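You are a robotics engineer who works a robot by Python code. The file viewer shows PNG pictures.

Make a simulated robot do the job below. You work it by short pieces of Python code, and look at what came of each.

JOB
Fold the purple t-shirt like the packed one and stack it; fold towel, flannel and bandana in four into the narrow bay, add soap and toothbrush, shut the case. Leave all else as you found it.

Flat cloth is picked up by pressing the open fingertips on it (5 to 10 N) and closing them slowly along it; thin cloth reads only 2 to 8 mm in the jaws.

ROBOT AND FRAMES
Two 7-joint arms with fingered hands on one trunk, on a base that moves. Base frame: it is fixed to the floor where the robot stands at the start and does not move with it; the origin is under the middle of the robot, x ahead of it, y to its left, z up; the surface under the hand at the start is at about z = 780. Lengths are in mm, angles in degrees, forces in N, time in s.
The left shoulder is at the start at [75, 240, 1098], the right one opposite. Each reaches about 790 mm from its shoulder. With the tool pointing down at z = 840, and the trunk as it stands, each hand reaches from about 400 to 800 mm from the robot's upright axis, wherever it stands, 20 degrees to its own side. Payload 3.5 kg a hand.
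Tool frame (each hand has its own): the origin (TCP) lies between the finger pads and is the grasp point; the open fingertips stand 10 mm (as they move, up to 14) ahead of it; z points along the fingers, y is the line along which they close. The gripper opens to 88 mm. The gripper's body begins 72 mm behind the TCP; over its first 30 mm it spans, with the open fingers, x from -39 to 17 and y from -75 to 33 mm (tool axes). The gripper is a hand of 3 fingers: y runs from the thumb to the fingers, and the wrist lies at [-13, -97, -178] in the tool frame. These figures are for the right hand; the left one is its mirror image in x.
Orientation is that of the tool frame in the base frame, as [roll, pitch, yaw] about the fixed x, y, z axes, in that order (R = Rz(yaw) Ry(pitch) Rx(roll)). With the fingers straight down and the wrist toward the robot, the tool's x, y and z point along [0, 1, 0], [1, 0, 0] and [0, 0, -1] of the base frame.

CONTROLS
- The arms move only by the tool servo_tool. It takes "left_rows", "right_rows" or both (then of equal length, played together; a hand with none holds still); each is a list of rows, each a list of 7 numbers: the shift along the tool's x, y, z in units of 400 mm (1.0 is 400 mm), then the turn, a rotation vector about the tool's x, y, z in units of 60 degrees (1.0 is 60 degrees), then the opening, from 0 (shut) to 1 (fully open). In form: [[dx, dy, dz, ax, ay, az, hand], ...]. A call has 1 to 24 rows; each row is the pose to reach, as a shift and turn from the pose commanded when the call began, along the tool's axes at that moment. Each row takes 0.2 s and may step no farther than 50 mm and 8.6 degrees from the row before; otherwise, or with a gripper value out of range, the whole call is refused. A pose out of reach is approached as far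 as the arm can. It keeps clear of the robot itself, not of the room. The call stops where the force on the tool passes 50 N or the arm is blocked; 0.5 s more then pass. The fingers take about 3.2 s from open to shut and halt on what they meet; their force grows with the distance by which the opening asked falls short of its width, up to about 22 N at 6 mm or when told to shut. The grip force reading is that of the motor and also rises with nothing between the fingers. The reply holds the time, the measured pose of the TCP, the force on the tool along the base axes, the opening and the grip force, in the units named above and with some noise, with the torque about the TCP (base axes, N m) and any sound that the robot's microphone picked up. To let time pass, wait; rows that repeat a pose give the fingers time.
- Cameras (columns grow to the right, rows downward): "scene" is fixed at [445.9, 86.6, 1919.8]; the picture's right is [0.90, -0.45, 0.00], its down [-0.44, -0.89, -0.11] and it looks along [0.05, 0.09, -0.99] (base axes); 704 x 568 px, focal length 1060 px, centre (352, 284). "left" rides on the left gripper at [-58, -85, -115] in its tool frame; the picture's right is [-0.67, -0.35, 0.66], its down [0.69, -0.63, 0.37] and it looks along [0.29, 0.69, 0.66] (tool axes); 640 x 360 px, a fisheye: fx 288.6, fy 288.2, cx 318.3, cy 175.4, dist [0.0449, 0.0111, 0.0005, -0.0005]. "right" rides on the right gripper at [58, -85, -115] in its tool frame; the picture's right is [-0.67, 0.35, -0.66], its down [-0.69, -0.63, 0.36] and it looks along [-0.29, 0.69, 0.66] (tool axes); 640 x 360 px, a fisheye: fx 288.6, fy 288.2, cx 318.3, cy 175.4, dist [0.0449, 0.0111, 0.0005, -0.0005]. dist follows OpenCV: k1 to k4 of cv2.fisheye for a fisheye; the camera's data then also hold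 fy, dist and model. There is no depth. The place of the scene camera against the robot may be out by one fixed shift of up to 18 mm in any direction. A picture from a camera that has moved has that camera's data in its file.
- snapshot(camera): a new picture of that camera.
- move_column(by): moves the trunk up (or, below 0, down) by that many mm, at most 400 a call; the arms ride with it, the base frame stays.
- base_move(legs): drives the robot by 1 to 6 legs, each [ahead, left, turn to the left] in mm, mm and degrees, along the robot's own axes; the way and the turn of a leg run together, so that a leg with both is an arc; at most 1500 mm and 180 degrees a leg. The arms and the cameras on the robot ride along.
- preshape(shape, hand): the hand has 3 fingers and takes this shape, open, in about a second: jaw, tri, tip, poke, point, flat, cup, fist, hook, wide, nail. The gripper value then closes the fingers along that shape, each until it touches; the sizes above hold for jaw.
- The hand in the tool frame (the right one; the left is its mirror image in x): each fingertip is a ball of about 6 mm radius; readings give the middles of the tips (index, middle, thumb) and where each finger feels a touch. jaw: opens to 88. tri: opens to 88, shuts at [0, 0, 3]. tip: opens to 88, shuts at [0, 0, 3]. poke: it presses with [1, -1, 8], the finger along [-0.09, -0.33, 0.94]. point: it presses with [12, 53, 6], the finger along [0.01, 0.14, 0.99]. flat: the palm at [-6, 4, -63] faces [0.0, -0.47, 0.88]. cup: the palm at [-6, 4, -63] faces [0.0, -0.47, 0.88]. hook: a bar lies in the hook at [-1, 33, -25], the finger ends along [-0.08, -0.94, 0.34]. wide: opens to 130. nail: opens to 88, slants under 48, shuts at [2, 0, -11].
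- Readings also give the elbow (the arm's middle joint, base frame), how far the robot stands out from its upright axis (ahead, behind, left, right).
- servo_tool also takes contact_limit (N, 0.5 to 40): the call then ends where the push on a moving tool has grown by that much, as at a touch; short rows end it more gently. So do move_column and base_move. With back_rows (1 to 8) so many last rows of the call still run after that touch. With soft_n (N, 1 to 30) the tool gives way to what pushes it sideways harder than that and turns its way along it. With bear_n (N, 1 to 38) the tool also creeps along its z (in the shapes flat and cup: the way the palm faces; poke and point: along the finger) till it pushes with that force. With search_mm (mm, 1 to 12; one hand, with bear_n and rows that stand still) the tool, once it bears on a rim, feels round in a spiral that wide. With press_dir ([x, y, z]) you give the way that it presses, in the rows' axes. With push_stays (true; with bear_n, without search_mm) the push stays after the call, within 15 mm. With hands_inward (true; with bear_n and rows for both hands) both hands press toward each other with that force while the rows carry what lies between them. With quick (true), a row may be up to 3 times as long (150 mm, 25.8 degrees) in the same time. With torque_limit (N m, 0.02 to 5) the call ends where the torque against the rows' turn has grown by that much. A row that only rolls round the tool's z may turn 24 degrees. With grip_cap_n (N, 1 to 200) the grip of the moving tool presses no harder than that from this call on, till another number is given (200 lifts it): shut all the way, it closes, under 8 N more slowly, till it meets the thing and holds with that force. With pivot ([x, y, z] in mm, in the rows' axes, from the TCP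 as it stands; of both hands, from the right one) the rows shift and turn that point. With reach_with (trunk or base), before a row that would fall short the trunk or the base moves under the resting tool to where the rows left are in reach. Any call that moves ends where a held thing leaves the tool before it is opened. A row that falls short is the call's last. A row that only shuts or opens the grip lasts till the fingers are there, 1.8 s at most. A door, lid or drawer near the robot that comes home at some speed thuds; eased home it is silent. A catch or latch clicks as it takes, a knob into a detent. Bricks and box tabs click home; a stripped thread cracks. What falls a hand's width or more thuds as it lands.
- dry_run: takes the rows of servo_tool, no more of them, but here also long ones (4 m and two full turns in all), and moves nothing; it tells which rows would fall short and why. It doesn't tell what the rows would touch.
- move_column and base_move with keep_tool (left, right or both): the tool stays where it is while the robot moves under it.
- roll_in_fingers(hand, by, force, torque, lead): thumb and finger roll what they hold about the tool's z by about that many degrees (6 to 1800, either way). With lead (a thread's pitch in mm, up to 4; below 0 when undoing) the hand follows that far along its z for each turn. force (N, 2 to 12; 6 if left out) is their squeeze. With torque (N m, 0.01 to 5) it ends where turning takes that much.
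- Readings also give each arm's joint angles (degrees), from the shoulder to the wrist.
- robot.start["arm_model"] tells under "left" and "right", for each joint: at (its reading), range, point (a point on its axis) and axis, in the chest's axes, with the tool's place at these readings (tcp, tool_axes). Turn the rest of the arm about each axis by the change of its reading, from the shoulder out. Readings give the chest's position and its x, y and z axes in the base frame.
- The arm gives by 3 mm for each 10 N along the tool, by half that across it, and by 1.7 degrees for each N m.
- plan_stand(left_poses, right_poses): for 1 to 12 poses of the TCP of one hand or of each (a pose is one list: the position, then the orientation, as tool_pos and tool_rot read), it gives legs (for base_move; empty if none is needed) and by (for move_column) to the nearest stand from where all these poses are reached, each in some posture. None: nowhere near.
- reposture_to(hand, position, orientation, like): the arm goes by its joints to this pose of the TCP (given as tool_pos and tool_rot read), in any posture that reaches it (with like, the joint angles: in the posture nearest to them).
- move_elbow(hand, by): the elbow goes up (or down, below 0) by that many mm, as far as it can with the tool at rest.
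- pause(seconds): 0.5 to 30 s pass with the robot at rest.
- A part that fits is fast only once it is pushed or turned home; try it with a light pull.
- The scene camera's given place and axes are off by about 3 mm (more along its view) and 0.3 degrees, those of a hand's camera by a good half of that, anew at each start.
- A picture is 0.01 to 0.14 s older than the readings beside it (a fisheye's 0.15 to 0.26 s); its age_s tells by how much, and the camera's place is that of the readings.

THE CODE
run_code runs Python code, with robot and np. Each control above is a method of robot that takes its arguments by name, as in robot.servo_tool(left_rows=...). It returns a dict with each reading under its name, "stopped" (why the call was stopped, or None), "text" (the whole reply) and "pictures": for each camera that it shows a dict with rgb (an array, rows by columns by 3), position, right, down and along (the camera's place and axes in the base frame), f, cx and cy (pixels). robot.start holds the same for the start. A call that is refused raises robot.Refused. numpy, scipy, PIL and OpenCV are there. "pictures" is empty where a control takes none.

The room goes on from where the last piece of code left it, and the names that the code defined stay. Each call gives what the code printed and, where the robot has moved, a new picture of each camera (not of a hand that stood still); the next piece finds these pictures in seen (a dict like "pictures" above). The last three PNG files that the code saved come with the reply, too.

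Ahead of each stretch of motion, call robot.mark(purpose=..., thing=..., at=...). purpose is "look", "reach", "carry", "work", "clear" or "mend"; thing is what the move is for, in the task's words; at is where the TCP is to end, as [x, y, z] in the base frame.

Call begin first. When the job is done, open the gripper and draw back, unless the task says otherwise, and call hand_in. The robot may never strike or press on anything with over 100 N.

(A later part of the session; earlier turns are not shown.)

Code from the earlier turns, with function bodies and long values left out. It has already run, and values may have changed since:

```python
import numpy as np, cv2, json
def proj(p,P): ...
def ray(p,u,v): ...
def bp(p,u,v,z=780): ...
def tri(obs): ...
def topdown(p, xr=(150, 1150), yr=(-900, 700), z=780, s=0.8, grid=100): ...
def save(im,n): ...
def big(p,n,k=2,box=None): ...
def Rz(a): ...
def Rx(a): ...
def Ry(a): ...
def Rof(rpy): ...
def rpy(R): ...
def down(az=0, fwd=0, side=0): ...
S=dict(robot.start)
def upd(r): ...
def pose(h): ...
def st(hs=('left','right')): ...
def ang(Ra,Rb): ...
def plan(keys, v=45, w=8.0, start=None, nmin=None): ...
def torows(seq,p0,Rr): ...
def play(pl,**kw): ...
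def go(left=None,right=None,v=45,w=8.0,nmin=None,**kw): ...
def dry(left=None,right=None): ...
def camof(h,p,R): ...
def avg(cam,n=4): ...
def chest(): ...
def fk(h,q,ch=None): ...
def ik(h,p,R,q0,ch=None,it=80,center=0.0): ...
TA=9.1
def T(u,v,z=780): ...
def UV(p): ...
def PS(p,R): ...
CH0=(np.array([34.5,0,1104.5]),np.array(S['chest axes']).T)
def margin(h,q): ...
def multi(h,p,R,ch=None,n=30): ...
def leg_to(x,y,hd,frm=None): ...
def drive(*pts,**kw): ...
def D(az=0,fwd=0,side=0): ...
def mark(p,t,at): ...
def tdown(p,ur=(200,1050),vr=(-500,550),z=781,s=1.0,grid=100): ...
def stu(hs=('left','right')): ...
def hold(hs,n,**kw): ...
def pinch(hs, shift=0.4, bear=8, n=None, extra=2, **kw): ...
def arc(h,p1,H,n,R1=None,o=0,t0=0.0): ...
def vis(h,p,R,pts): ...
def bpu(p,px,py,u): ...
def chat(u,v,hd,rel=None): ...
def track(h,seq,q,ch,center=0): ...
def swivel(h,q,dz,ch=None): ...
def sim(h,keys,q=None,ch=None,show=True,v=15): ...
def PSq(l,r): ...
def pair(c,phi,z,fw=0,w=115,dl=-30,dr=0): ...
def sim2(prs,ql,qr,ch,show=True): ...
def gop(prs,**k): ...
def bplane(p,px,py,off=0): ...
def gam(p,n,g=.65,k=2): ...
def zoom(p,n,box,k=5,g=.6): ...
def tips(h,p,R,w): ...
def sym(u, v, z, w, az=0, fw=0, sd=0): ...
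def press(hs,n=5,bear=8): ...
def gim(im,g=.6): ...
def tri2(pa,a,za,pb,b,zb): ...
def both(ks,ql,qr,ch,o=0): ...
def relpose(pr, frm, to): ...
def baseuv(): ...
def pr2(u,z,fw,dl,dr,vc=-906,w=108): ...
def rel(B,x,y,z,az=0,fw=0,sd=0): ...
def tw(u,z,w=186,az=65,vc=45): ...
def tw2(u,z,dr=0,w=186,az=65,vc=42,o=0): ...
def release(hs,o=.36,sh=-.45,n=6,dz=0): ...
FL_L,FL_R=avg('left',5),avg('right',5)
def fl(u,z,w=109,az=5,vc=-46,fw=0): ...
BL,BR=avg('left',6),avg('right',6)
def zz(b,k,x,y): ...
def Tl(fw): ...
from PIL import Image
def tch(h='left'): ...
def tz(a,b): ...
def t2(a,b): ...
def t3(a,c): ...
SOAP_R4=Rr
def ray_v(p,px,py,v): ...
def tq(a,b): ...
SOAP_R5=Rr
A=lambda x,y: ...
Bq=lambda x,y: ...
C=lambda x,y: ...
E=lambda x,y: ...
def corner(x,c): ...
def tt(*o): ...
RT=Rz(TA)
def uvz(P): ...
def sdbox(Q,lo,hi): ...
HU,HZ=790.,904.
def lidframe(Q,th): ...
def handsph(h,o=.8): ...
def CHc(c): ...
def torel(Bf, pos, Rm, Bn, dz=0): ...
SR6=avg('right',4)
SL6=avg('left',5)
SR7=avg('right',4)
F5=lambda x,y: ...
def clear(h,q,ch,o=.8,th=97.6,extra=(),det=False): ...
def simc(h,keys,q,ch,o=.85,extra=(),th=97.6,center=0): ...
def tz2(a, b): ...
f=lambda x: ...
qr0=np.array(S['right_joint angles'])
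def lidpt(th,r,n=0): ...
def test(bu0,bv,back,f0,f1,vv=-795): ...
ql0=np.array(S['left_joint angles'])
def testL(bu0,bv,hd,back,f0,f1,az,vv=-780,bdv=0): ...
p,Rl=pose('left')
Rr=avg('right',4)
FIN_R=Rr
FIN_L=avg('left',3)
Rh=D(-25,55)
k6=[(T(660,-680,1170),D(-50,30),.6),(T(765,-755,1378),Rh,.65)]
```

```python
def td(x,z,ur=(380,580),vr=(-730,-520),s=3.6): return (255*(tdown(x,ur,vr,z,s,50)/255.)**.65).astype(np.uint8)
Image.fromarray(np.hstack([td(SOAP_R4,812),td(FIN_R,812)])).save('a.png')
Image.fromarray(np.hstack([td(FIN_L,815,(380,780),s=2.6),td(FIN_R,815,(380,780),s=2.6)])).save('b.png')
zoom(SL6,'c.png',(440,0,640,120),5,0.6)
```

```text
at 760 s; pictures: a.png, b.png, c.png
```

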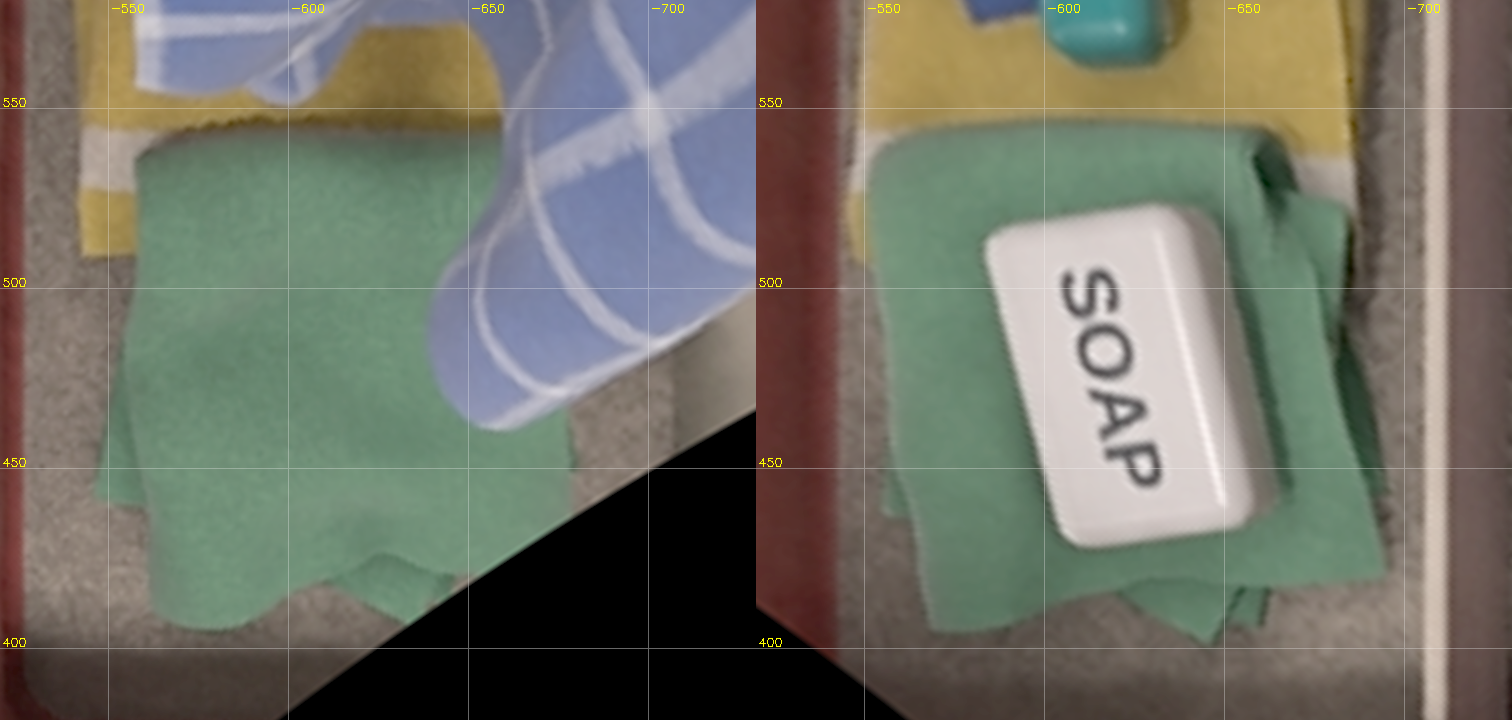

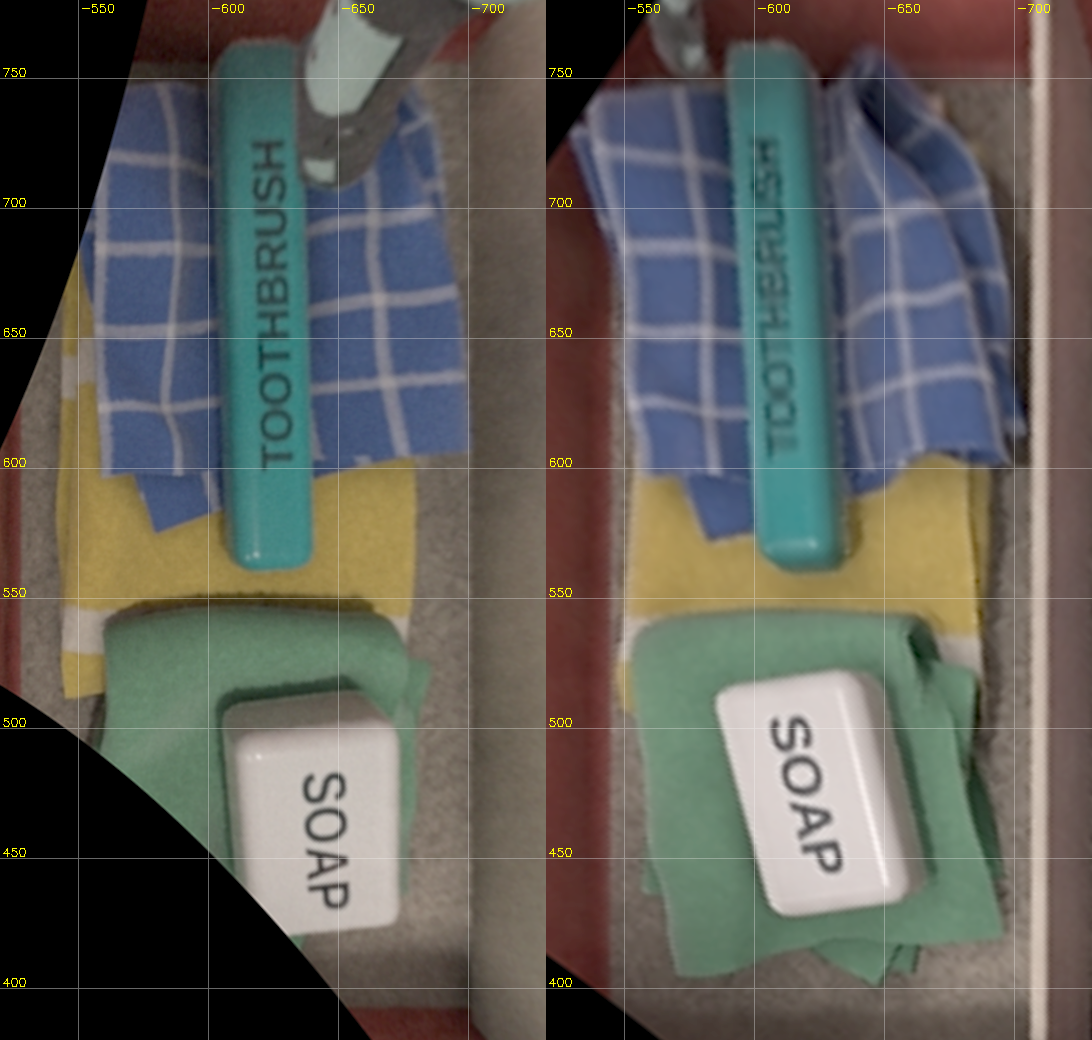

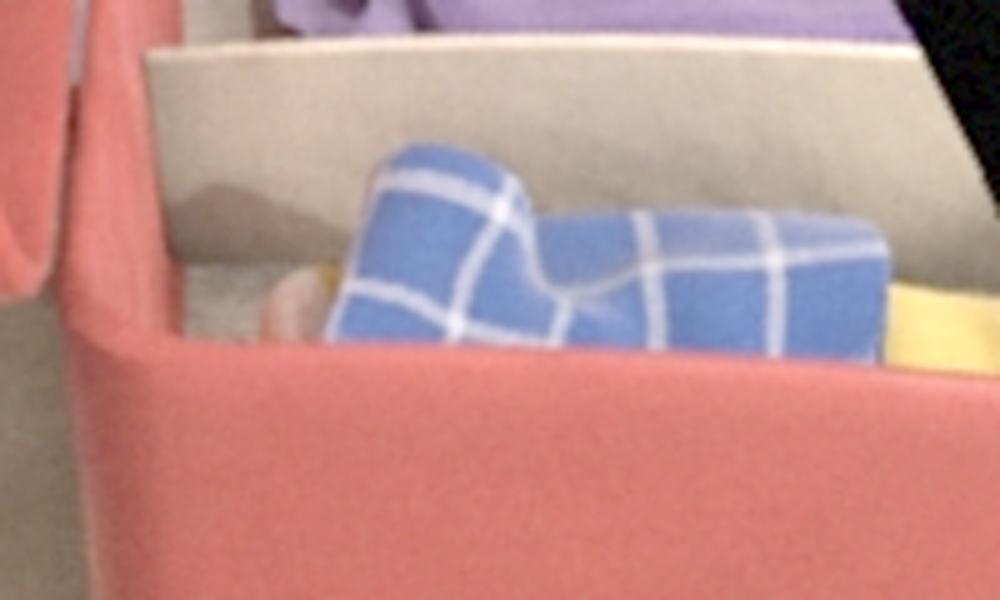

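```python
mark('reach','case lid',T(845,-790,1330))
r=go(left=k6); stu(['left'])
HL=avg('left',5); gam(HL,'L.png',0.7)
```

```text
t 763.9 stopped None
  left uvz [ 764.6 -756.9 1377.4] az -25.0 z [ 0.79 -0.23 -0.57] F [-0.7, 0.9, -0.2] w 55.1 g 0.0 q [114  35 -40  66  39 -85  73] elb [ 564. -436. 1219.]
at 764 s; pictures: scene, left, L.png
```

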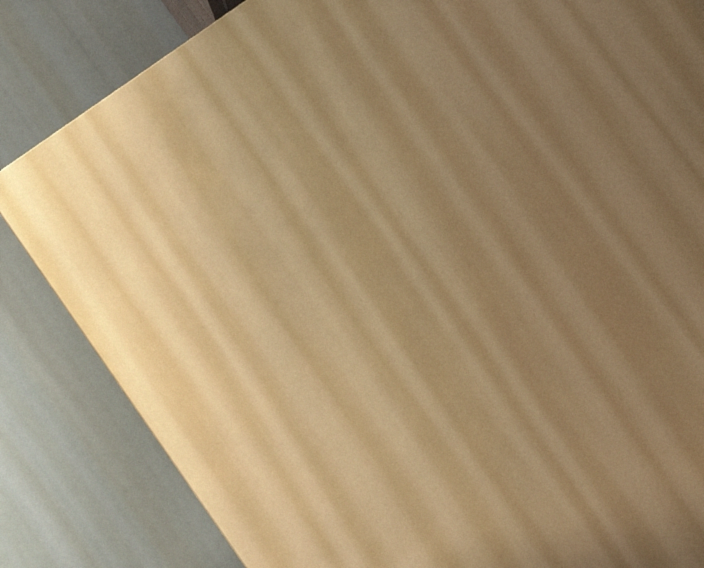

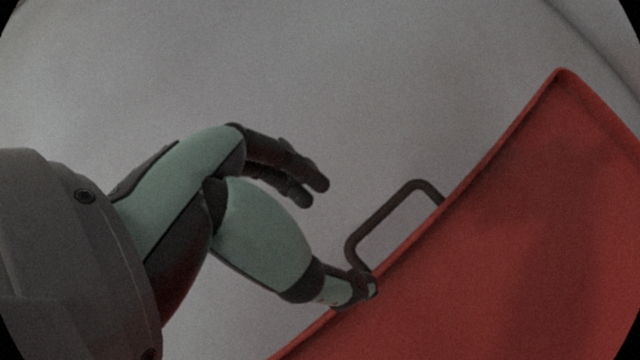

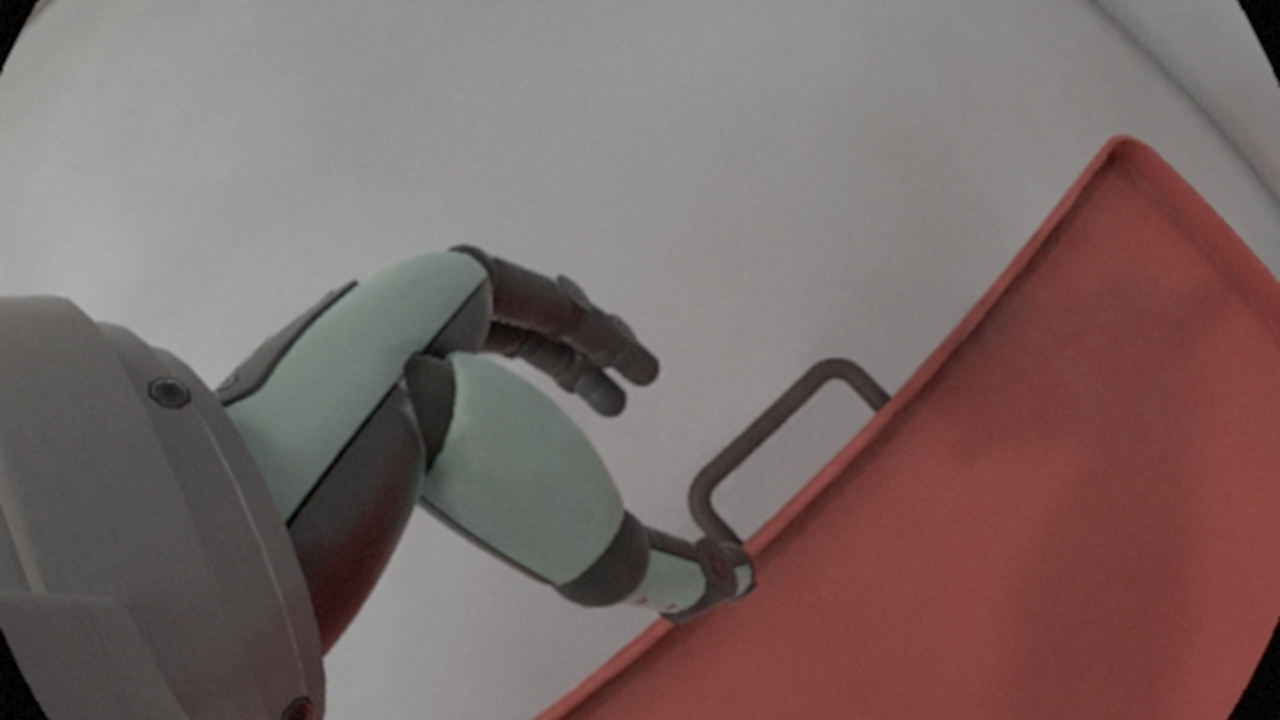

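```python
FZ=lambda x,y:(FL_R,2*(490+x/9),2*(10+y/9))
print('bar L',tt((HL,688,492),FZ(378,145),(FL_L,160,24),(BL,108,36)))
print('bar R',tt((HL,836,356),FZ(590,560)))
print('foot L',tt((HL,742,550),FZ(262,225)),'foot R',tt((HL,884,405),FZ(470,625)))
print('corner R',tt((HL,1124,136),(FIN_R,1198,85)))
for n,a_,b_ in [('fh L',(106,486),(52,462)),('fh R',(254,606),(252,642)),('fh footL',(130,452),(78,434)),('fh footR',(277,572),(284,596))]: print(n,tt((SR6,)+a_,(SR7,)+b_))
zoom(HL,'a.png',(320,160,470,300),7,0.6); gam(SR7,'b.png',0.6)
print('front rim',[UV(bp(SR6,x/2,y/2,903)).round() for x,y in [(0,322),(130,452),(300,590),(500,712),(0,292),(125,422),(300,565),(560,718)]])
print('hinge gap',[UV(bp(SR6,x/2,y/2,903)).round() for x,y in [(470,3),(590,115),(720,248)]],[UV(bp(SOAP_R5,x/2,y/2,903)).round() for x,y in [(530,118),(610,210),(680,297)]],[UV(bp(FIN_L,x,y,903)).round() for x,y in [(245,75),(247,300)]])
```

```text
bar L (array([ 855., -759., 1358.]), array([2.4, 3.2, 1.6, 2.4]))
bar R (array([ 851., -846., 1360.]), array([0.6, 0.6]))
foot L (array([ 849., -758., 1330.]), array([2.8, 2.8])) foot R (array([ 840., -842., 1332.]), array([1.4, 1.4]))
corner R (array([  831., -1074.,  1326.]), array([0.2, 0.2]))
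fh L (array([ 337., -750.,  894.]), array([2.3, 2.3]))
fh R (array([ 329., -857.,  878.]), array([1.2, 1.2]))
fh footL (array([ 357., -752.,  902.]), array([1.9, 1.9]))
fh footR (array([ 354., -858.,  875.]), array([1.1, 1.1]))
front rim [array([ 360., -643.,  903.]), array([ 358., -752.,  903.]), array([ 356., -873.,  903.]), array([  352., -1020.,   903.]), array([ 371., -630.,  903.]), array([ 369., -739.,  903.]), array([ 368., -865.,  903.]), array([  366., -1062.,   903.])]
hinge gap [array([ 787., -672.,  903.]), array([ 788., -823.,  903.]), array([ 788., -999.,  903.])] [array([ 789., -546.,  903.]), array([ 790., -604.,  903.]), array([ 789., -657.,  903.])] [array([  788., -1067.,   903.]), array([ 792., -637.,  903.])]
at 764 s; pictures: a.png, b.png
```

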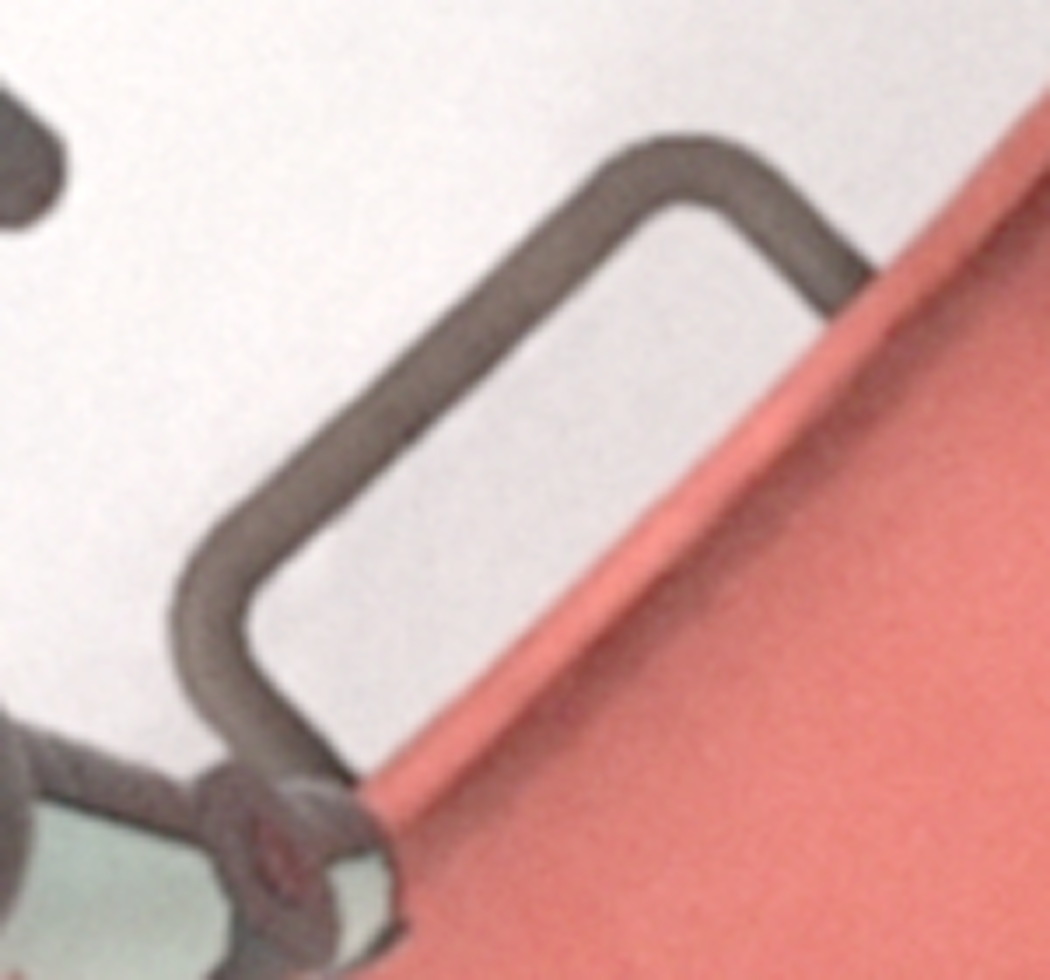

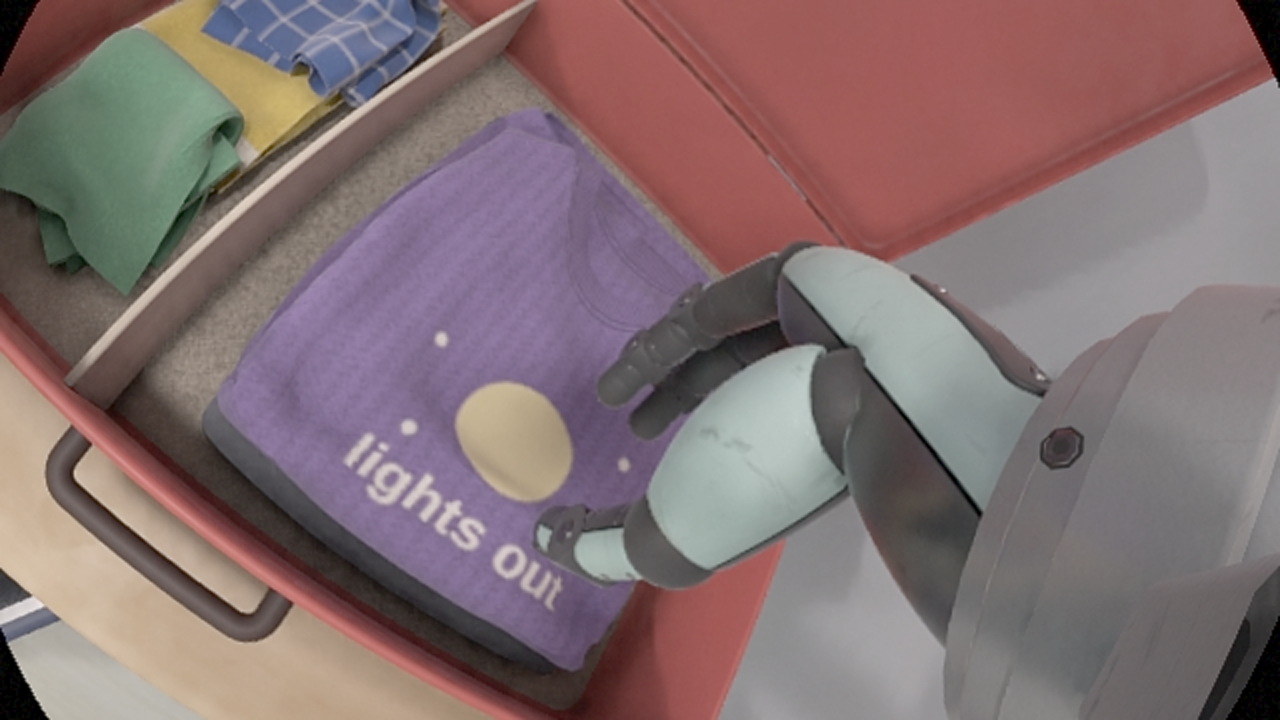

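```python
HU,HZ=789.,903.
print('front handle foot',tt((BL,790,38),(SR6,130,452),(SR7,78,434)), 'corner',tt((BL,816,22),(SR6,106,486),(SR7,52,462),(FL_L,903,12)))
def ray_cyl(p,px,py,r):
    c=UV(np.array(p['position'])); d=UV(bp(p,px,py,780))-c; d=d/np.linalg.norm(d)
    if d@UV(np.array(p['along']))<0: d=-d
    o=np.array([c[0]-HU,c[2]-HZ]); e=d[[0,2]]; ts=np.roots([e@e,2*o@e,o@o-r*r]); t=min([x.real for x in ts if x.real>0],key=lambda t:abs((c+t*d)[0]-840)); P=c+t*d
    return P.round(),round(float(np.degrees(np.arctan2(P[2]-HZ,HU-P[0]))),1)
print([ray_cyl(HL,x,y,432) for x,y in [(320+650/7,160+525/7),(320+1050/7,160+90/7),(270,358)]],[ray_cyl(HL,x,y,424) for x,y in [(320+680/7,160+545/7)]])
print([ray_cyl(FL_R,490+x/9,10+y/9,432) for x,y in [(130,0),(550,805)]])
def handfine(o):
    g=6+44*o; P=[]
    def seg(a,b,r0,r1,n=4):
        for t in np.linspace(0,1,n): P.append((np.array(a)*(1-t)+np.array(b)*t,r0*(1-t)+r1*t))
    for x,xk in ((-5,-6),(9,12)):
        seg((x,g,3),(xk,35+24*o,-20),6.3,8.5); seg((xk,35+24*o,-20),(xk,40+6*o,-60),8.5,10)
    seg((0,-g,2),(0,-g-4,-18),6.3,9); seg((0,-g-4,-18),(1,-30-14*o,-45),9,14); seg((1,-30-14*o,-45),(3,-42,-68),17,19,3)
    for x in (-3,14): seg((x,30,-68),(x,-20,-95),15,22)
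    P+=[(np.array((13,-50,-130)),38),(np.array((-58,-85,-115)),22)]
    return np.array([p[0] for p in P],float),np.array([p[1] for p in P],float)
def sdseg(Q,a,b):
    a=np.array(a,float); b=np.array(b,float); t=np.clip((Q-a)@(b-a)/((b-a)@(b-a)),0,1); return np.linalg.norm(Q-a-t[:,None]*(b-a),axis=1)
def lid_d(Q,r,th,dr=0):
    X=lidframe(Q,th)+np.array([dr,0,0])
    d=np.minimum(sdbox(X,(0,-1090,22),(432,-513,27)),sdbox(X,(423,-1090,0),(432,-513,27)))
    for a,b in [((460,-760,16),(460,-845,16)),((430,-758,16),(458,-758,16)),((430,-847,16),(458,-847,16))]: d=np.minimum(d,sdseg(X,a,b)-4.3)
    return (d-r).min()
def cage(pos,Rm,o,thc,dr=0):
    P,r=handfine(o); Q=uvz(pos+P@Rm.T); ths=np.arange(thc-14,thc+14,.2); ok=np.array([lid_d(Q,r,t,dr)>0 for t in ths])
    iv=[]; i=0
    while i<len(ths):
        if ok[i]:
            j=i
            while j+1<len(ths) and ok[j+1]: j+=1
            iv.append((round(float(ths[i]),1) if i else None,round(float(ths[j]),1) if j<len(ths)-1 else None)); i=j
        i+=1
    return [x for x in iv if x[0] is not None and x[1] is not None]
for (u,z) in [(850,1335),(850,1342),(855,1335),(845,1328)]:
    print(u,z,[cage(T(u,-797,z),D(-20,52),.68,96,dr) for dr in (-8,0,8)])
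```

```text
front handle foot (array([ 354., -738.,  851.]), array([2.8, 2. , 4.1])) corner (array([ 330., -739.,  851.]), array([1.1, 2.9, 3.1, 1. ]))
[(array([ 818., -800., 1334.]), 93.9), (array([ 826., -875., 1333.]), 94.9), (array([ 825., -660., 1333.]), 94.8)] [(array([ 875., -816., 1319.]), 101.7)]
[(array([ 844., -707., 1332.]), 97.3), (array([ 838., -882., 1332.]), 96.5)]
850 1335 [[(93.8, 96.4)], [(93.8, 97.0)], []]
850 1342 [[(93.8, 96.8)], [], [(83.4, 83.4)]]
855 1335 [[(94.4, 97.0)], [(94.6, 97.6)], []]
845 1328 [[(93.2, 95.4)], [(93.2, 96.0)], [(93.2, 96.4)]]
at 764 s; pictures: none, as the robot has not moved
```

```python
def ring(th,az,fw,o=0.02,vv=-800):
    Rm=D(az,fw); P,r=handfine(o); Q0=uvz(P@Rm.T); Ru=RT.T@Rm; out=[]
    bu,bz=lidpt(th,460,16); barp=np.array([bu,vv,bz])
    for rr in np.arange(425,475,1.5):
        ns=[]
        for nn in np.arange(-25,60,1.5):
            u,z=lidpt(th,rr,nn); c=np.array([u,vv,z])
            # bar point nearest the tool's x=0 plane
            t=-((barp-c)@Ru[:,0])/Ru[1,0]; b=(barp+np.array([0,t,0])-c)@Ru
            if -55<b[2]<-3 and -25<b[1]<30 and b[1]>-8+b[2]*.4 and b[1]<6-b[2]*1.2 and lid_d(Q0+c,r,th)>0: ns.append(nn)
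        if ns: out.append((rr,min(ns),max(ns)))
    return out
for th in (96,85,72,55,40,20,0):
    o_=ring(th,-22,47); print(th,[(float(a),float(b),float(c)) for a,b,c in o_[::2]])
```

```text
96 [(443.0, 35.0, 39.5), (446.0, 24.5, 29.0), (449.0, 23.0, 24.5)]
85 [(444.5, 21.5, 24.5), (447.5, 21.5, 23.0)]
72 [(444.5, 18.5, 20.0), (447.5, 18.5, 18.5)]
55 [(443.0, 12.5, 15.5), (446.0, 14.0, 15.5)]
40 [(444.5, 8.0, 11.0), (447.5, 11.0, 11.0)]
20 [(447.5, -2.5, 6.5), (450.5, 8.0, 8.0)]
0 [(452.0, -7.0, 3.5), (455.0, -17.5, -5.5)]
at 764 s; pictures: none, as the robot has not moved
```

```python
B=baseuv(); print(B)
def testA(back,az,f0,f1,up=0,show=False):
    q=np.array(S['left_joint angles']); ch=chest()
    q,e0,_=ik('left',T(*np.insert(lidpt(96,448,26),1,-800)),D(az,f0),q,ch); qs=q.copy()
    ch=chat(B[0]-back,B[1],B[2],CH0)
    if up: q=swivel('left',q,up,ch)
    th0=np.degrees(np.arccos((HU-862+back)/448))-3; out=[]
    for th in np.linspace(th0,0,25):
        u,z=lidpt(th,446,16); fw=f1+(f0-f1)*th/th0
        q,e,pp=ik('left',T(u,-800,z),D(az,fw),q,ch)
        A_=uvz(np.array([pp[3]+(pp[5]-pp[3])*t for t in np.linspace(0,1,8)]+[pp[1]+(pp[3]-pp[1])*t for t in (.4,.7)])); rr=np.array([55]+[42]*6+[52,55,55])
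        dl=(sdbox(lidframe(A_,th),(0,-1090,0),(432,-513,27))-rr).min(); dc=(sdbox(A_,(357,-1090,780),(790,-513,903))-rr).min(); dt=(sdbox(A_,(260,-1300,740),(1021,437,780))-rr).min()
        wr=Rz(-B[2]-TA)@(pp[5]-T(B[0]-back,B[1],0))
        out.append((e,margin('left',q),dl,dc,dt,UV(pp[3]),wr))
    print((back,az,f0,f1,up),'q0',qs.round(),round(e0),'| end',q.round(),'err %d marg %d lid %d case %d table %d'%(max(o[0] for o in out),*[min(o[i] for o in out) for i in (1,2,3,4)]),'elb',out[-1][5].round(),'wr',out[-1][6].round())
for back in (150,180,210):
    for az in (-20,-32):
        testA(back,az,47,45)
testA(180,-25,40,40); testA(180,-25,47,45,60)
```

```text
(np.float64(108.1), np.float64(-469.3), -30.9)
(150, -20, 47, 45, 0) q0 [126.  22. -62.  18.  46. -54.  62.] 23 | end [112. -20. -99.   5.  94. -96. 103.] err 187 marg 3 lid 113 case 139 table 256 elb [ 220. -614. 1100.] wr [ 516. -177. 1088.]
(150, -32, 47, 45, 0) q0 [126.  26. -69.  19.  67. -43.  44.] 17 | end [  98.   15.  -97.  107.   59. -139.  169.] err 9 marg 3 lid 78 case 104 table 158 elb [ 387. -513. 1085.] wr [306. -70. 976.]
(180, -20, 47, 45, 0) q0 [126.  22. -62.  18.  46. -54.  62.] 23 | end [  89.   12.  -87.   98.   62. -152.  169.] err 13 marg 3 lid 34 case 79 table 166 elb [ 349. -510. 1038.] wr [333. -95. 976.]
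(180, -32, 47, 45, 0) q0 [126.  26. -69.  19.  67. -43.  44.] 17 | end [ 104.   18. -103.  106.   57. -129.  169.] err 5 marg 3 lid 100 case 123 table 158 elb [ 362. -510. 1119.] wr [332. -54. 976.]
(210, -20, 47, 45, 0) q0 [126.  22. -62.  18.  46. -54.  62.] 23 | end [  97.   16.  -94.   97.   63. -140.  169.] err 10 marg 3 lid 60 case 122 table 166 elb [ 329. -509. 1078.] wr [358. -80. 976.]
(210, -32, 47, 45, 0) q0 [126.  26. -69.  19.  67. -43.  44.] 17 | end [105. -20. -99.   5.  71. -79. 100.] err 170 marg 3 lid 84 case 106 table 199 elb [ 168. -609. 1070.] wr [ 524. -161. 1032.]
(180, -25, 40, 40, 0) q0 [126.  23. -57.  18.  55. -56.  51.] 33 | end [ 102.   16.  -96.  102.   67. -135.  169.] err 24 marg 3 lid 102 case 129 table 176 elb [ 357. -515. 1106.] wr [337. -77. 993.]
(180, -25, 47, 45, 60) q0 [126.  23. -64.  18.  53. -49.  55.] 19 | end [  96.   15.  -94.  102.   61. -142.  169.] err 13 marg 3 lid 81 case 108 table 162 elb [ 358. -510. 1073.] wr [331. -78. 976.]
at 764 s; pictures: none, as the robot has not moved
```

```python
def barpose(th,az,fw,dep=8,vv=-795):
    u,z=lidpt(th,460,16); Rm=D(az,fw); return T(u,vv,z)+dep*Rm[:,2],Rm
def fwth(th,f0,f1): return f1+(f0-f1)*th/96
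def armclear(q,ch,th,Bb):
    _,_,pp,_=fk('left',q,ch)
    A_=uvz(np.array([pp[3]+(pp[5]-pp[3])*t for t in np.linspace(0,1,8)]+[pp[1]+(pp[3]-pp[1])*t for t in (.4,.7)])); rr=np.array([55]+[42]*6+[52,55,55])
    dl=(sdbox(lidframe(A_,th),(0,-1090,0),(432,-513,27))-rr).min(); dc=(sdbox(A_,(357,-1090,780),(790,-513,903))-rr).min(); dt=(sdbox(A_,(260,-1300,740),(1021,437,780))-rr).min()
    return dl,dc,dt,UV(pp[3]),Rz(-Bb[2]-TA)@(pp[5]-T(Bb[0],Bb[1],0))
def full(col,back,az0,az1,f0,f1,thm=60):
    q=np.array(S['left_joint angles']); p,Rm=pose('left'); log=[]
    for c in np.linspace(0,col,6): ch=chat(*B,CHc(c)); q,e,_=ik('left',p,Rm,q,ch)
    for o_ in plan({'left':[barpose(96,az0,f0)+(0,)]},v=10,w=2,start={'left':(p,Rm,0)})['left']: q,e,_=ik('left',o_[0],o_[1],q,ch)
    q0_,e0=q.copy(),e
    def step(th,Bb):
        nonlocal q
        ch=chat(*Bb,CHc(col)); q,e,_=ik('left',*barpose(th,fwth(th,az0,az1),fwth(th,f0,f1)),q,ch); log.append((e,margin('left',q))+armclear(q,ch,th,Bb))
    for th in np.arange(94,thm-1,-2): step(th,B)
    for b in np.linspace(0,back,12): step(thm,(B[0]-b,B[1],B[2]))
    qm=q.copy()
    for th in np.arange(thm-2,-1,-2): step(th,(B[0]-back,B[1],B[2]))
    print((col,back,az0,az1,f0,f1),'q0',q0_.round(),round(e0),'qm',qm.round(),'| end',q.round(),'err %d marg %d lid %d case %d table %d'%(max(o[0] for o in log),*[min(o[i] for o in log) for i in (1,2,3,4)]),'elb',log[-1][5].round(),'wr',log[-1][6].round())
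for col in (0,80,130):
    full(col,220,-22,-25,55,45)
full(80,180,-22,-28,55,45); full(80,260,-22,-22,55,48); full(80,220,-22,-25,55,52)
```

```text
(0, 220, -22, -25, 55, 45) q0 [126.  22. -70.  18.  45. -46.  65.] 6 qm [119.  35. -68.  56.  46. -72.  86.] | end [  84.   19.  -84.  101.   41. -133.  150.] err 0 marg 18 lid 8 case 72 table 161 elb [ 330. -475. 1022.] wr [356. -60. 971.]
(80, 220, -22, -25, 55, 45) q0 [111.  18. -81.  17.  40. -39.  79.] 8 qm [107.  30. -80.  54.  40. -64.  98.] | end [  74.   11.  -95.   82.   28. -114.  150.] err 0 marg 17 lid 36 case 143 table 161 elb [ 278. -467. 1087.] wr [356. -60. 971.]
(130, 220, -22, -25, 55, 45) q0 [ 103.    9. -123.    5.   70.  -27.   86.] 21 qm [ 104.    3. -144.    5.  101.  -36.   82.] | end [  56.  -20. -144.    5.   25.  -64.  162.] err 115 marg 3 lid 59 case 69 table 69 elb [ 119. -499. 1061.] wr [412. -33. 896.]
(80, 180, -22, -28, 55, 45) q0 [111.  18. -81.  17.  40. -39.  79.] 8 qm [107.  34. -78.  66.  42. -73. 103.] | end [  74.    9.  -97.   87.   31. -120.  154.] err 0 marg 17 lid 38 case 129 table 159 elb [ 311. -474. 1087.] wr [322. -70. 971.]
(80, 260, -22, -22, 55, 48) q0 [111.  18. -81.  17.  40. -39.  79.] 8 qm [107.  24. -82.  37.  38. -52.  92.] | end [  73.   11.  -94.   75.   23. -109.  149.] err 0 marg 17 lid 32 case 156 table 156 elb [ 237. -464. 1082.] wr [389. -49. 961.]
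(80, 220, -22, -25, 55, 52) q0 [111.  18. -81.  17.  40. -39.  79.] 8 qm [107.  31. -81.  55.  37. -64. 102.] | end [  71.    9.  -96.   79.   21. -117.  153.] err 0 marg 17 lid 32 case 135 table 143 elb [ 269. -467. 1072.] wr [352. -60. 947.]
at 764 s; pictures: none, as the robot has not moved
```

```python
def barpose(th,az,fw,dep=8,vv=-786):
    u,z=lidpt(th,460,16); Rm=D(az,fw); return T(u,vv,z)+dep*Rm[:,2],Rm
for az0,f0 in [(-25,58),(-28,60),(-25,64),(-30,55)]:
    full(0,220,az0,-27,f0,45)
    r=dry(left=[barpose(96,az0,f0)]);
```

```text
(0, 220, -25, -27, 58, 45) q0 [119.  26. -49.  29.  28. -48.  63.] 0 qm [108.  32. -45.  62.  33. -75.  76.] | end [  65.   16.  -67.  104.   15. -121.  122.] err 0 marg 32 lid 25 case 39 table 99 elb [ 303. -438.  935.] wr [352. -45. 971.]
every row is in reach
left fingertips at the last pose, as now bent (base frame): [[992.0, -653.0, 1382.0], [996.0, -638.0, 1382.0], [957.0, -637.0, 1324.0]]
(0, 220, -28, -27, 60, 45) q0 [116.  29. -48.  35.  27. -46.  63.] 0 qm [107.  34. -45.  64.  33. -72.  75.] | end [  65.   16.  -67.  104.   14. -120.  121.] err 0 marg 34 lid 26 case 39 table 97 elb [ 301. -438.  933.] wr [352. -45. 971.]
every row is in reach
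left fingertips at the last pose, as now bent (base frame): [[990.0, -654.0, 1383.0], [995.0, -639.0, 1383.0], [958.0, -637.0, 1323.0]]
(0, 220, -25, -27, 64, 45) q0 [115.  28. -50.  37.  18. -48.  72.] 0 qm [106.  33. -45.  64.  28. -73.  78.] | end [  64.   15.  -65.  104.   12. -119.  119.] err 0 marg 34 lid 31 case 38 table 91 elb [ 297. -437.  927.] wr [352. -45. 971.]
every row is in reach
left fingertips at the last pose, as now bent (base frame): [[989.0, -652.0, 1384.0], [993.0, -637.0, 1384.0], [961.0, -638.0, 1323.0]]
(0, 220, -30, -27, 55, 45) q0 [120.  27. -46.  27.  37. -45.  51.] 0 qm [108.  34. -45.  62.  38. -73.  72.] | end [  66.   17.  -68.  104.   16. -122.  124.] err 0 marg 34 lid 22 case 40 table 105 elb [ 306. -440.  940.] wr [352. -45. 971.]
every row is in reach
left fingertips at the last pose, as now bent (base frame): [[992.0, -655.0, 1380.0], [997.0, -641.0, 1380.0], [956.0, -636.0, 1324.0]]
at 764 s; pictures: scene
```

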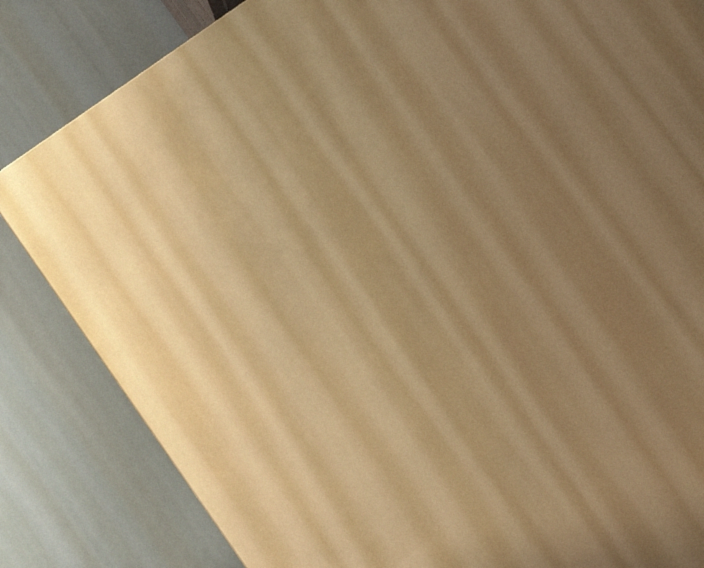

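```python
AZ0,F0=-25,60
mark('reach','case lid',barpose(96,AZ0,F0)[0])
r=go(left=[barpose(96,AZ0,F0,-30)+(.24,)],v=18,nmin=[5]); stu(['left'])
HL2=avg('left',6)
def drawlid(p,th,n):
    im=(255*(np.array(Image.fromarray(p['rgb']).resize((1920,1080),Image.BICUBIC))/255.)**.6).astype(np.uint8)
    for rr,nn,vs,c in [(460,16,np.arange(-760,-846,-12),(255,0,0)),(432,0,np.arange(-720,-900,-15),(0,255,0))]:
        u,z=lidpt(th,rr,nn)
        for vv in vs:
            x,y=proj(p,T(u,vv,z))*3+1; cv2.circle(im,(int(x),int(y)),3,c,-1)
    Image.fromarray(im[300:1080,750:1600]).save(n)
drawlid(HL2,96,'a.png')
```

```text
t 765.4 stopped None
  left uvz [ 829.9 -775.1 1373.2] az -24.9 z [ 0.83 -0.24 -0.5 ] F [-2.2, 1.1, 2.6] w 25.2 g 4.0 q [116  32 -45  47  28 -62  68] elb [ 553. -455. 1223.]
at 765 s; pictures: scene, left, a.png
```

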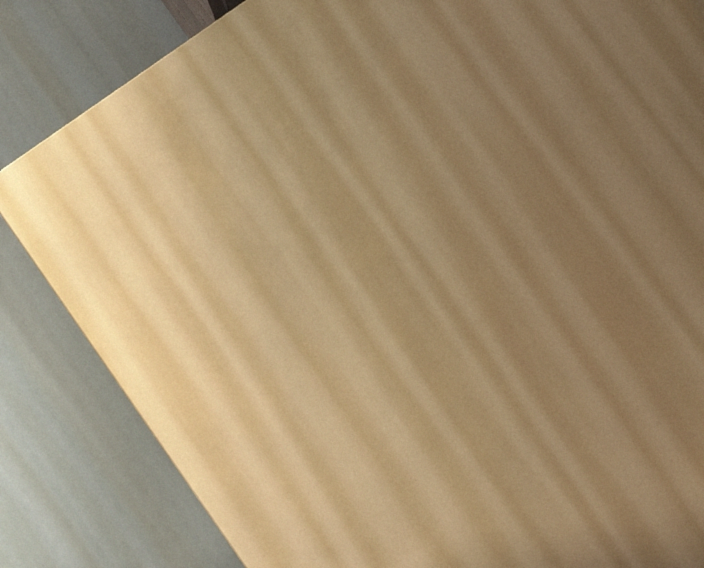

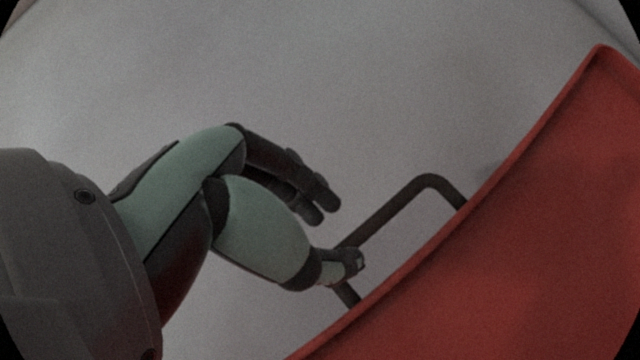

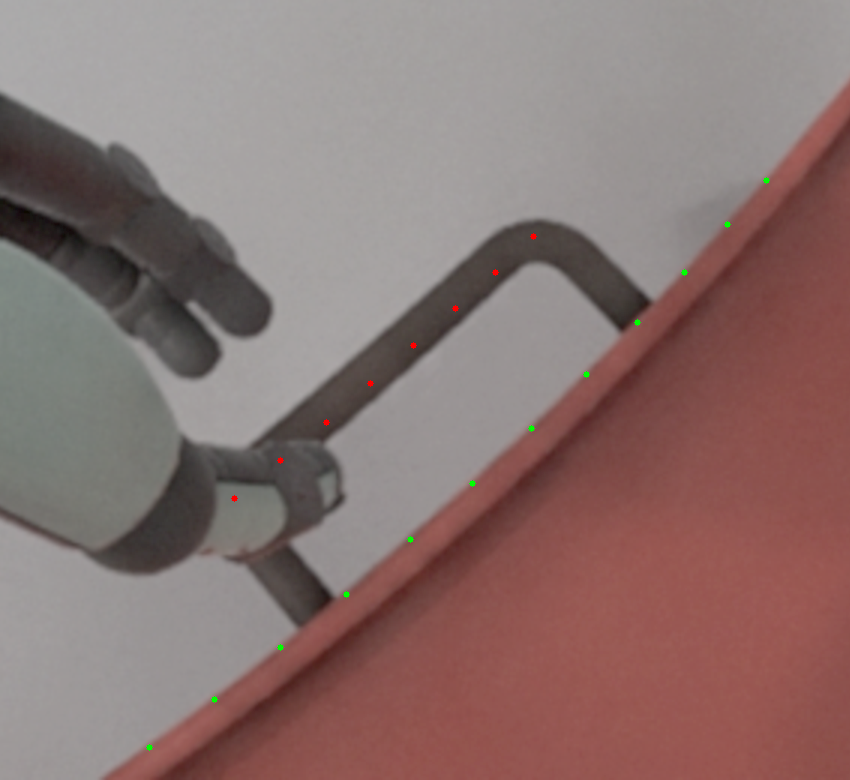

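```python
x=tri([(HL2,429,173.7),(HL,418.3,179.0),(FL_R,490+590/9,10+560/9)]); print(UV(x[0]).round(1),x[1])
x=tri([(HL2,429,173.7),(HL,418.3,179.0)]); print(UV(x[0]).round(1),x[1])
print(lidpt(96,460,16))
x=tri([(HL2,(750+317)/3,(300+613)/3),(HL,320+340/7,160+790/7),(FL_R,490+262/9,10+225/9)]); print(UV(x[0]).round(1),x[1])
```

```text
[ 847.4 -844.6 1359.9] [0.5 0.7 0.5]
[ 839.3 -841.4 1360. ] [0.4 0.4]
(np.float64(852.995443429013), np.float64(1358.8076164571232))
[ 851.7 -758.  1331.2] [0.8 1.6 2. ]
at 765 s; pictures: none, as the robot has not moved
```

```python
RB,NB=461.,13.5
def barpose(th,az,fw,dep=8,vv=-788):
    u,z=lidpt(th,RB,NB); Rm=D(az,fw); return T(u,vv,z)+dep*Rm[:,2],Rm
pg,Rg=barpose(96,AZ0,F0,7)
r=go(left=[(pg+1.5*Rg[:,1],Rg,.2)],v=10,contact_limit=7); stu(['left']); tch()
if not r['stopped']:
    r=go(left=[(pg,Rg,0.0)],nmin=[5],grip_cap_n=15); stu(['left']); tch(); print(S['left_fingertips'])
HL3=avg('left',5); drawlid(HL3,96,'a.png')
```

```text
t 767.9 stopped None
  left uvz [ 857.3 -789.9 1357.8] az -24.8 z [ 0.83 -0.24 -0.5 ] F [-0.6, 0.6, 2.9] w 19.0 g 0.0 q [118  26 -47  32  24 -49  65] elb [ 536. -479. 1228.]
[] [-1.78, -0.5, 1.85]
t 770.2 stopped None
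  left uvz [ 856.5 -789.7 1356.3] az -24.6 z [ 0.83 -0.24 -0.5 ] F [0.3, 1.9, 3.2] w 6.5 g 15.1 q [118  27 -47  34  24 -50  66] elb [ 538. -477. 1226.]
['left_touch: [[-7.0, 5.8, -2.8], -, [-1.2, -3.6, -6.0]]'] [-1.78, -0.5, 1.85]
[[-5.1, 6.6, 1.8], [9.0, 3.1, -0.4], [-1.0, -3.6, 0.5]]
at 770 s; pictures: scene, left, a.png
```

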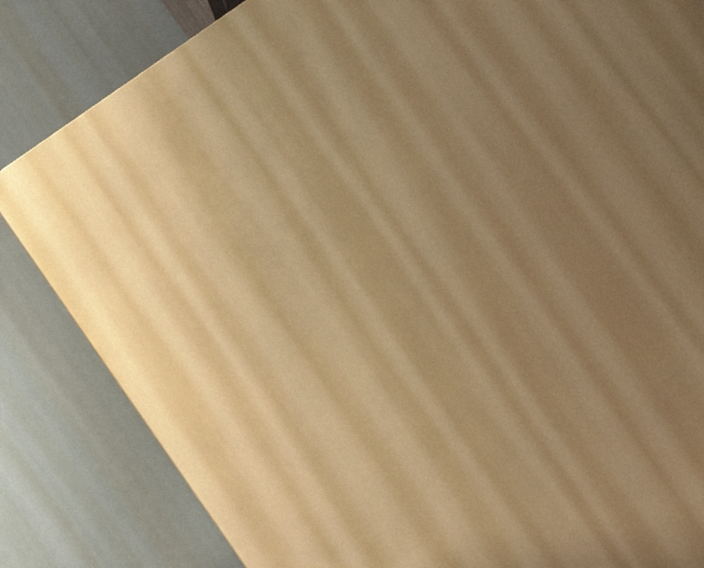

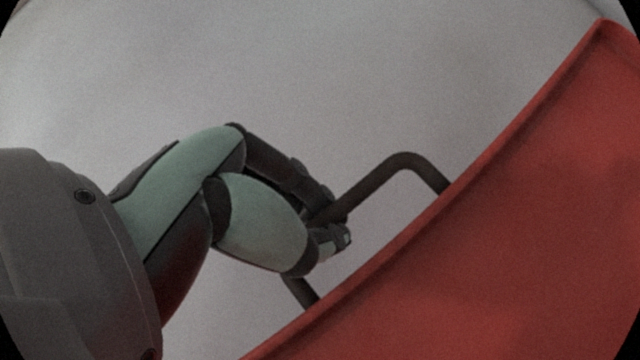

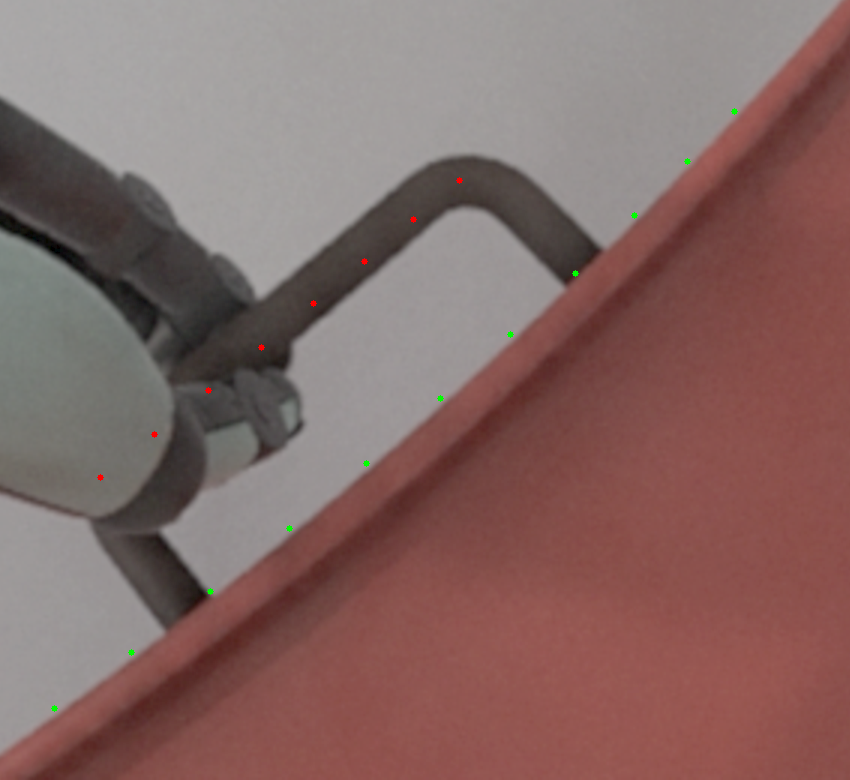

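```python
def lidrow(th,dep=7.5): return barpose(th,-25,45+15*max(th,0)/96,dep)+(0.0,)
mark('work','case lid',lidrow(62)[0])
s_=np.linspace(0,1,17)[1:]; ths=96-34*(3*s_**2-2*s_**3)*0.7-34*0.3*s_
print(ths.round(1))
r=play({'left':[lidrow(t) for t in ths]}); stu(); tch(); print([l for l in S['text'].split('\n') if 'sound' in l])
HL3=avg('left',4); drawlid(HL3,62,'a.png'); Rr=avg('right',2); gam(Rr,'R.png',0.7)
```

```text
[95.1 93.7 91.9 89.7 87.3 84.6 81.9 79.  76.1 73.4 70.7 68.3 66.1 64.3
 62.9 62. ]
t 773.8 stopped None
  left uvz [ 591.  -789.6 1309.8] az -25.6 z [ 0.78 -0.23 -0.58] F [3.1, 2.1, 2.0] w 2.4 g 14.9 q [ 106   18  -34   94   42 -128   96] elb [ 538. -504. 1157.]
  right uvz [ 441.  -893.6 1129.3] az -3.7 z [-0.18 -0.02 -0.98] F [0.2, -1.3, 1.5] w 35.0 g 0.1 q [ 109   76  -63  103  133 -102   60] elb [ 119. -994. 1225.]
['left_touch: [[-6.1, 2.4, -3.1], -, [-1.2, -4.7, -7.7]]'] [-1.78, -0.5, 1.85]
[]
at 774 s; pictures: scene, left, a.png, R.png
```

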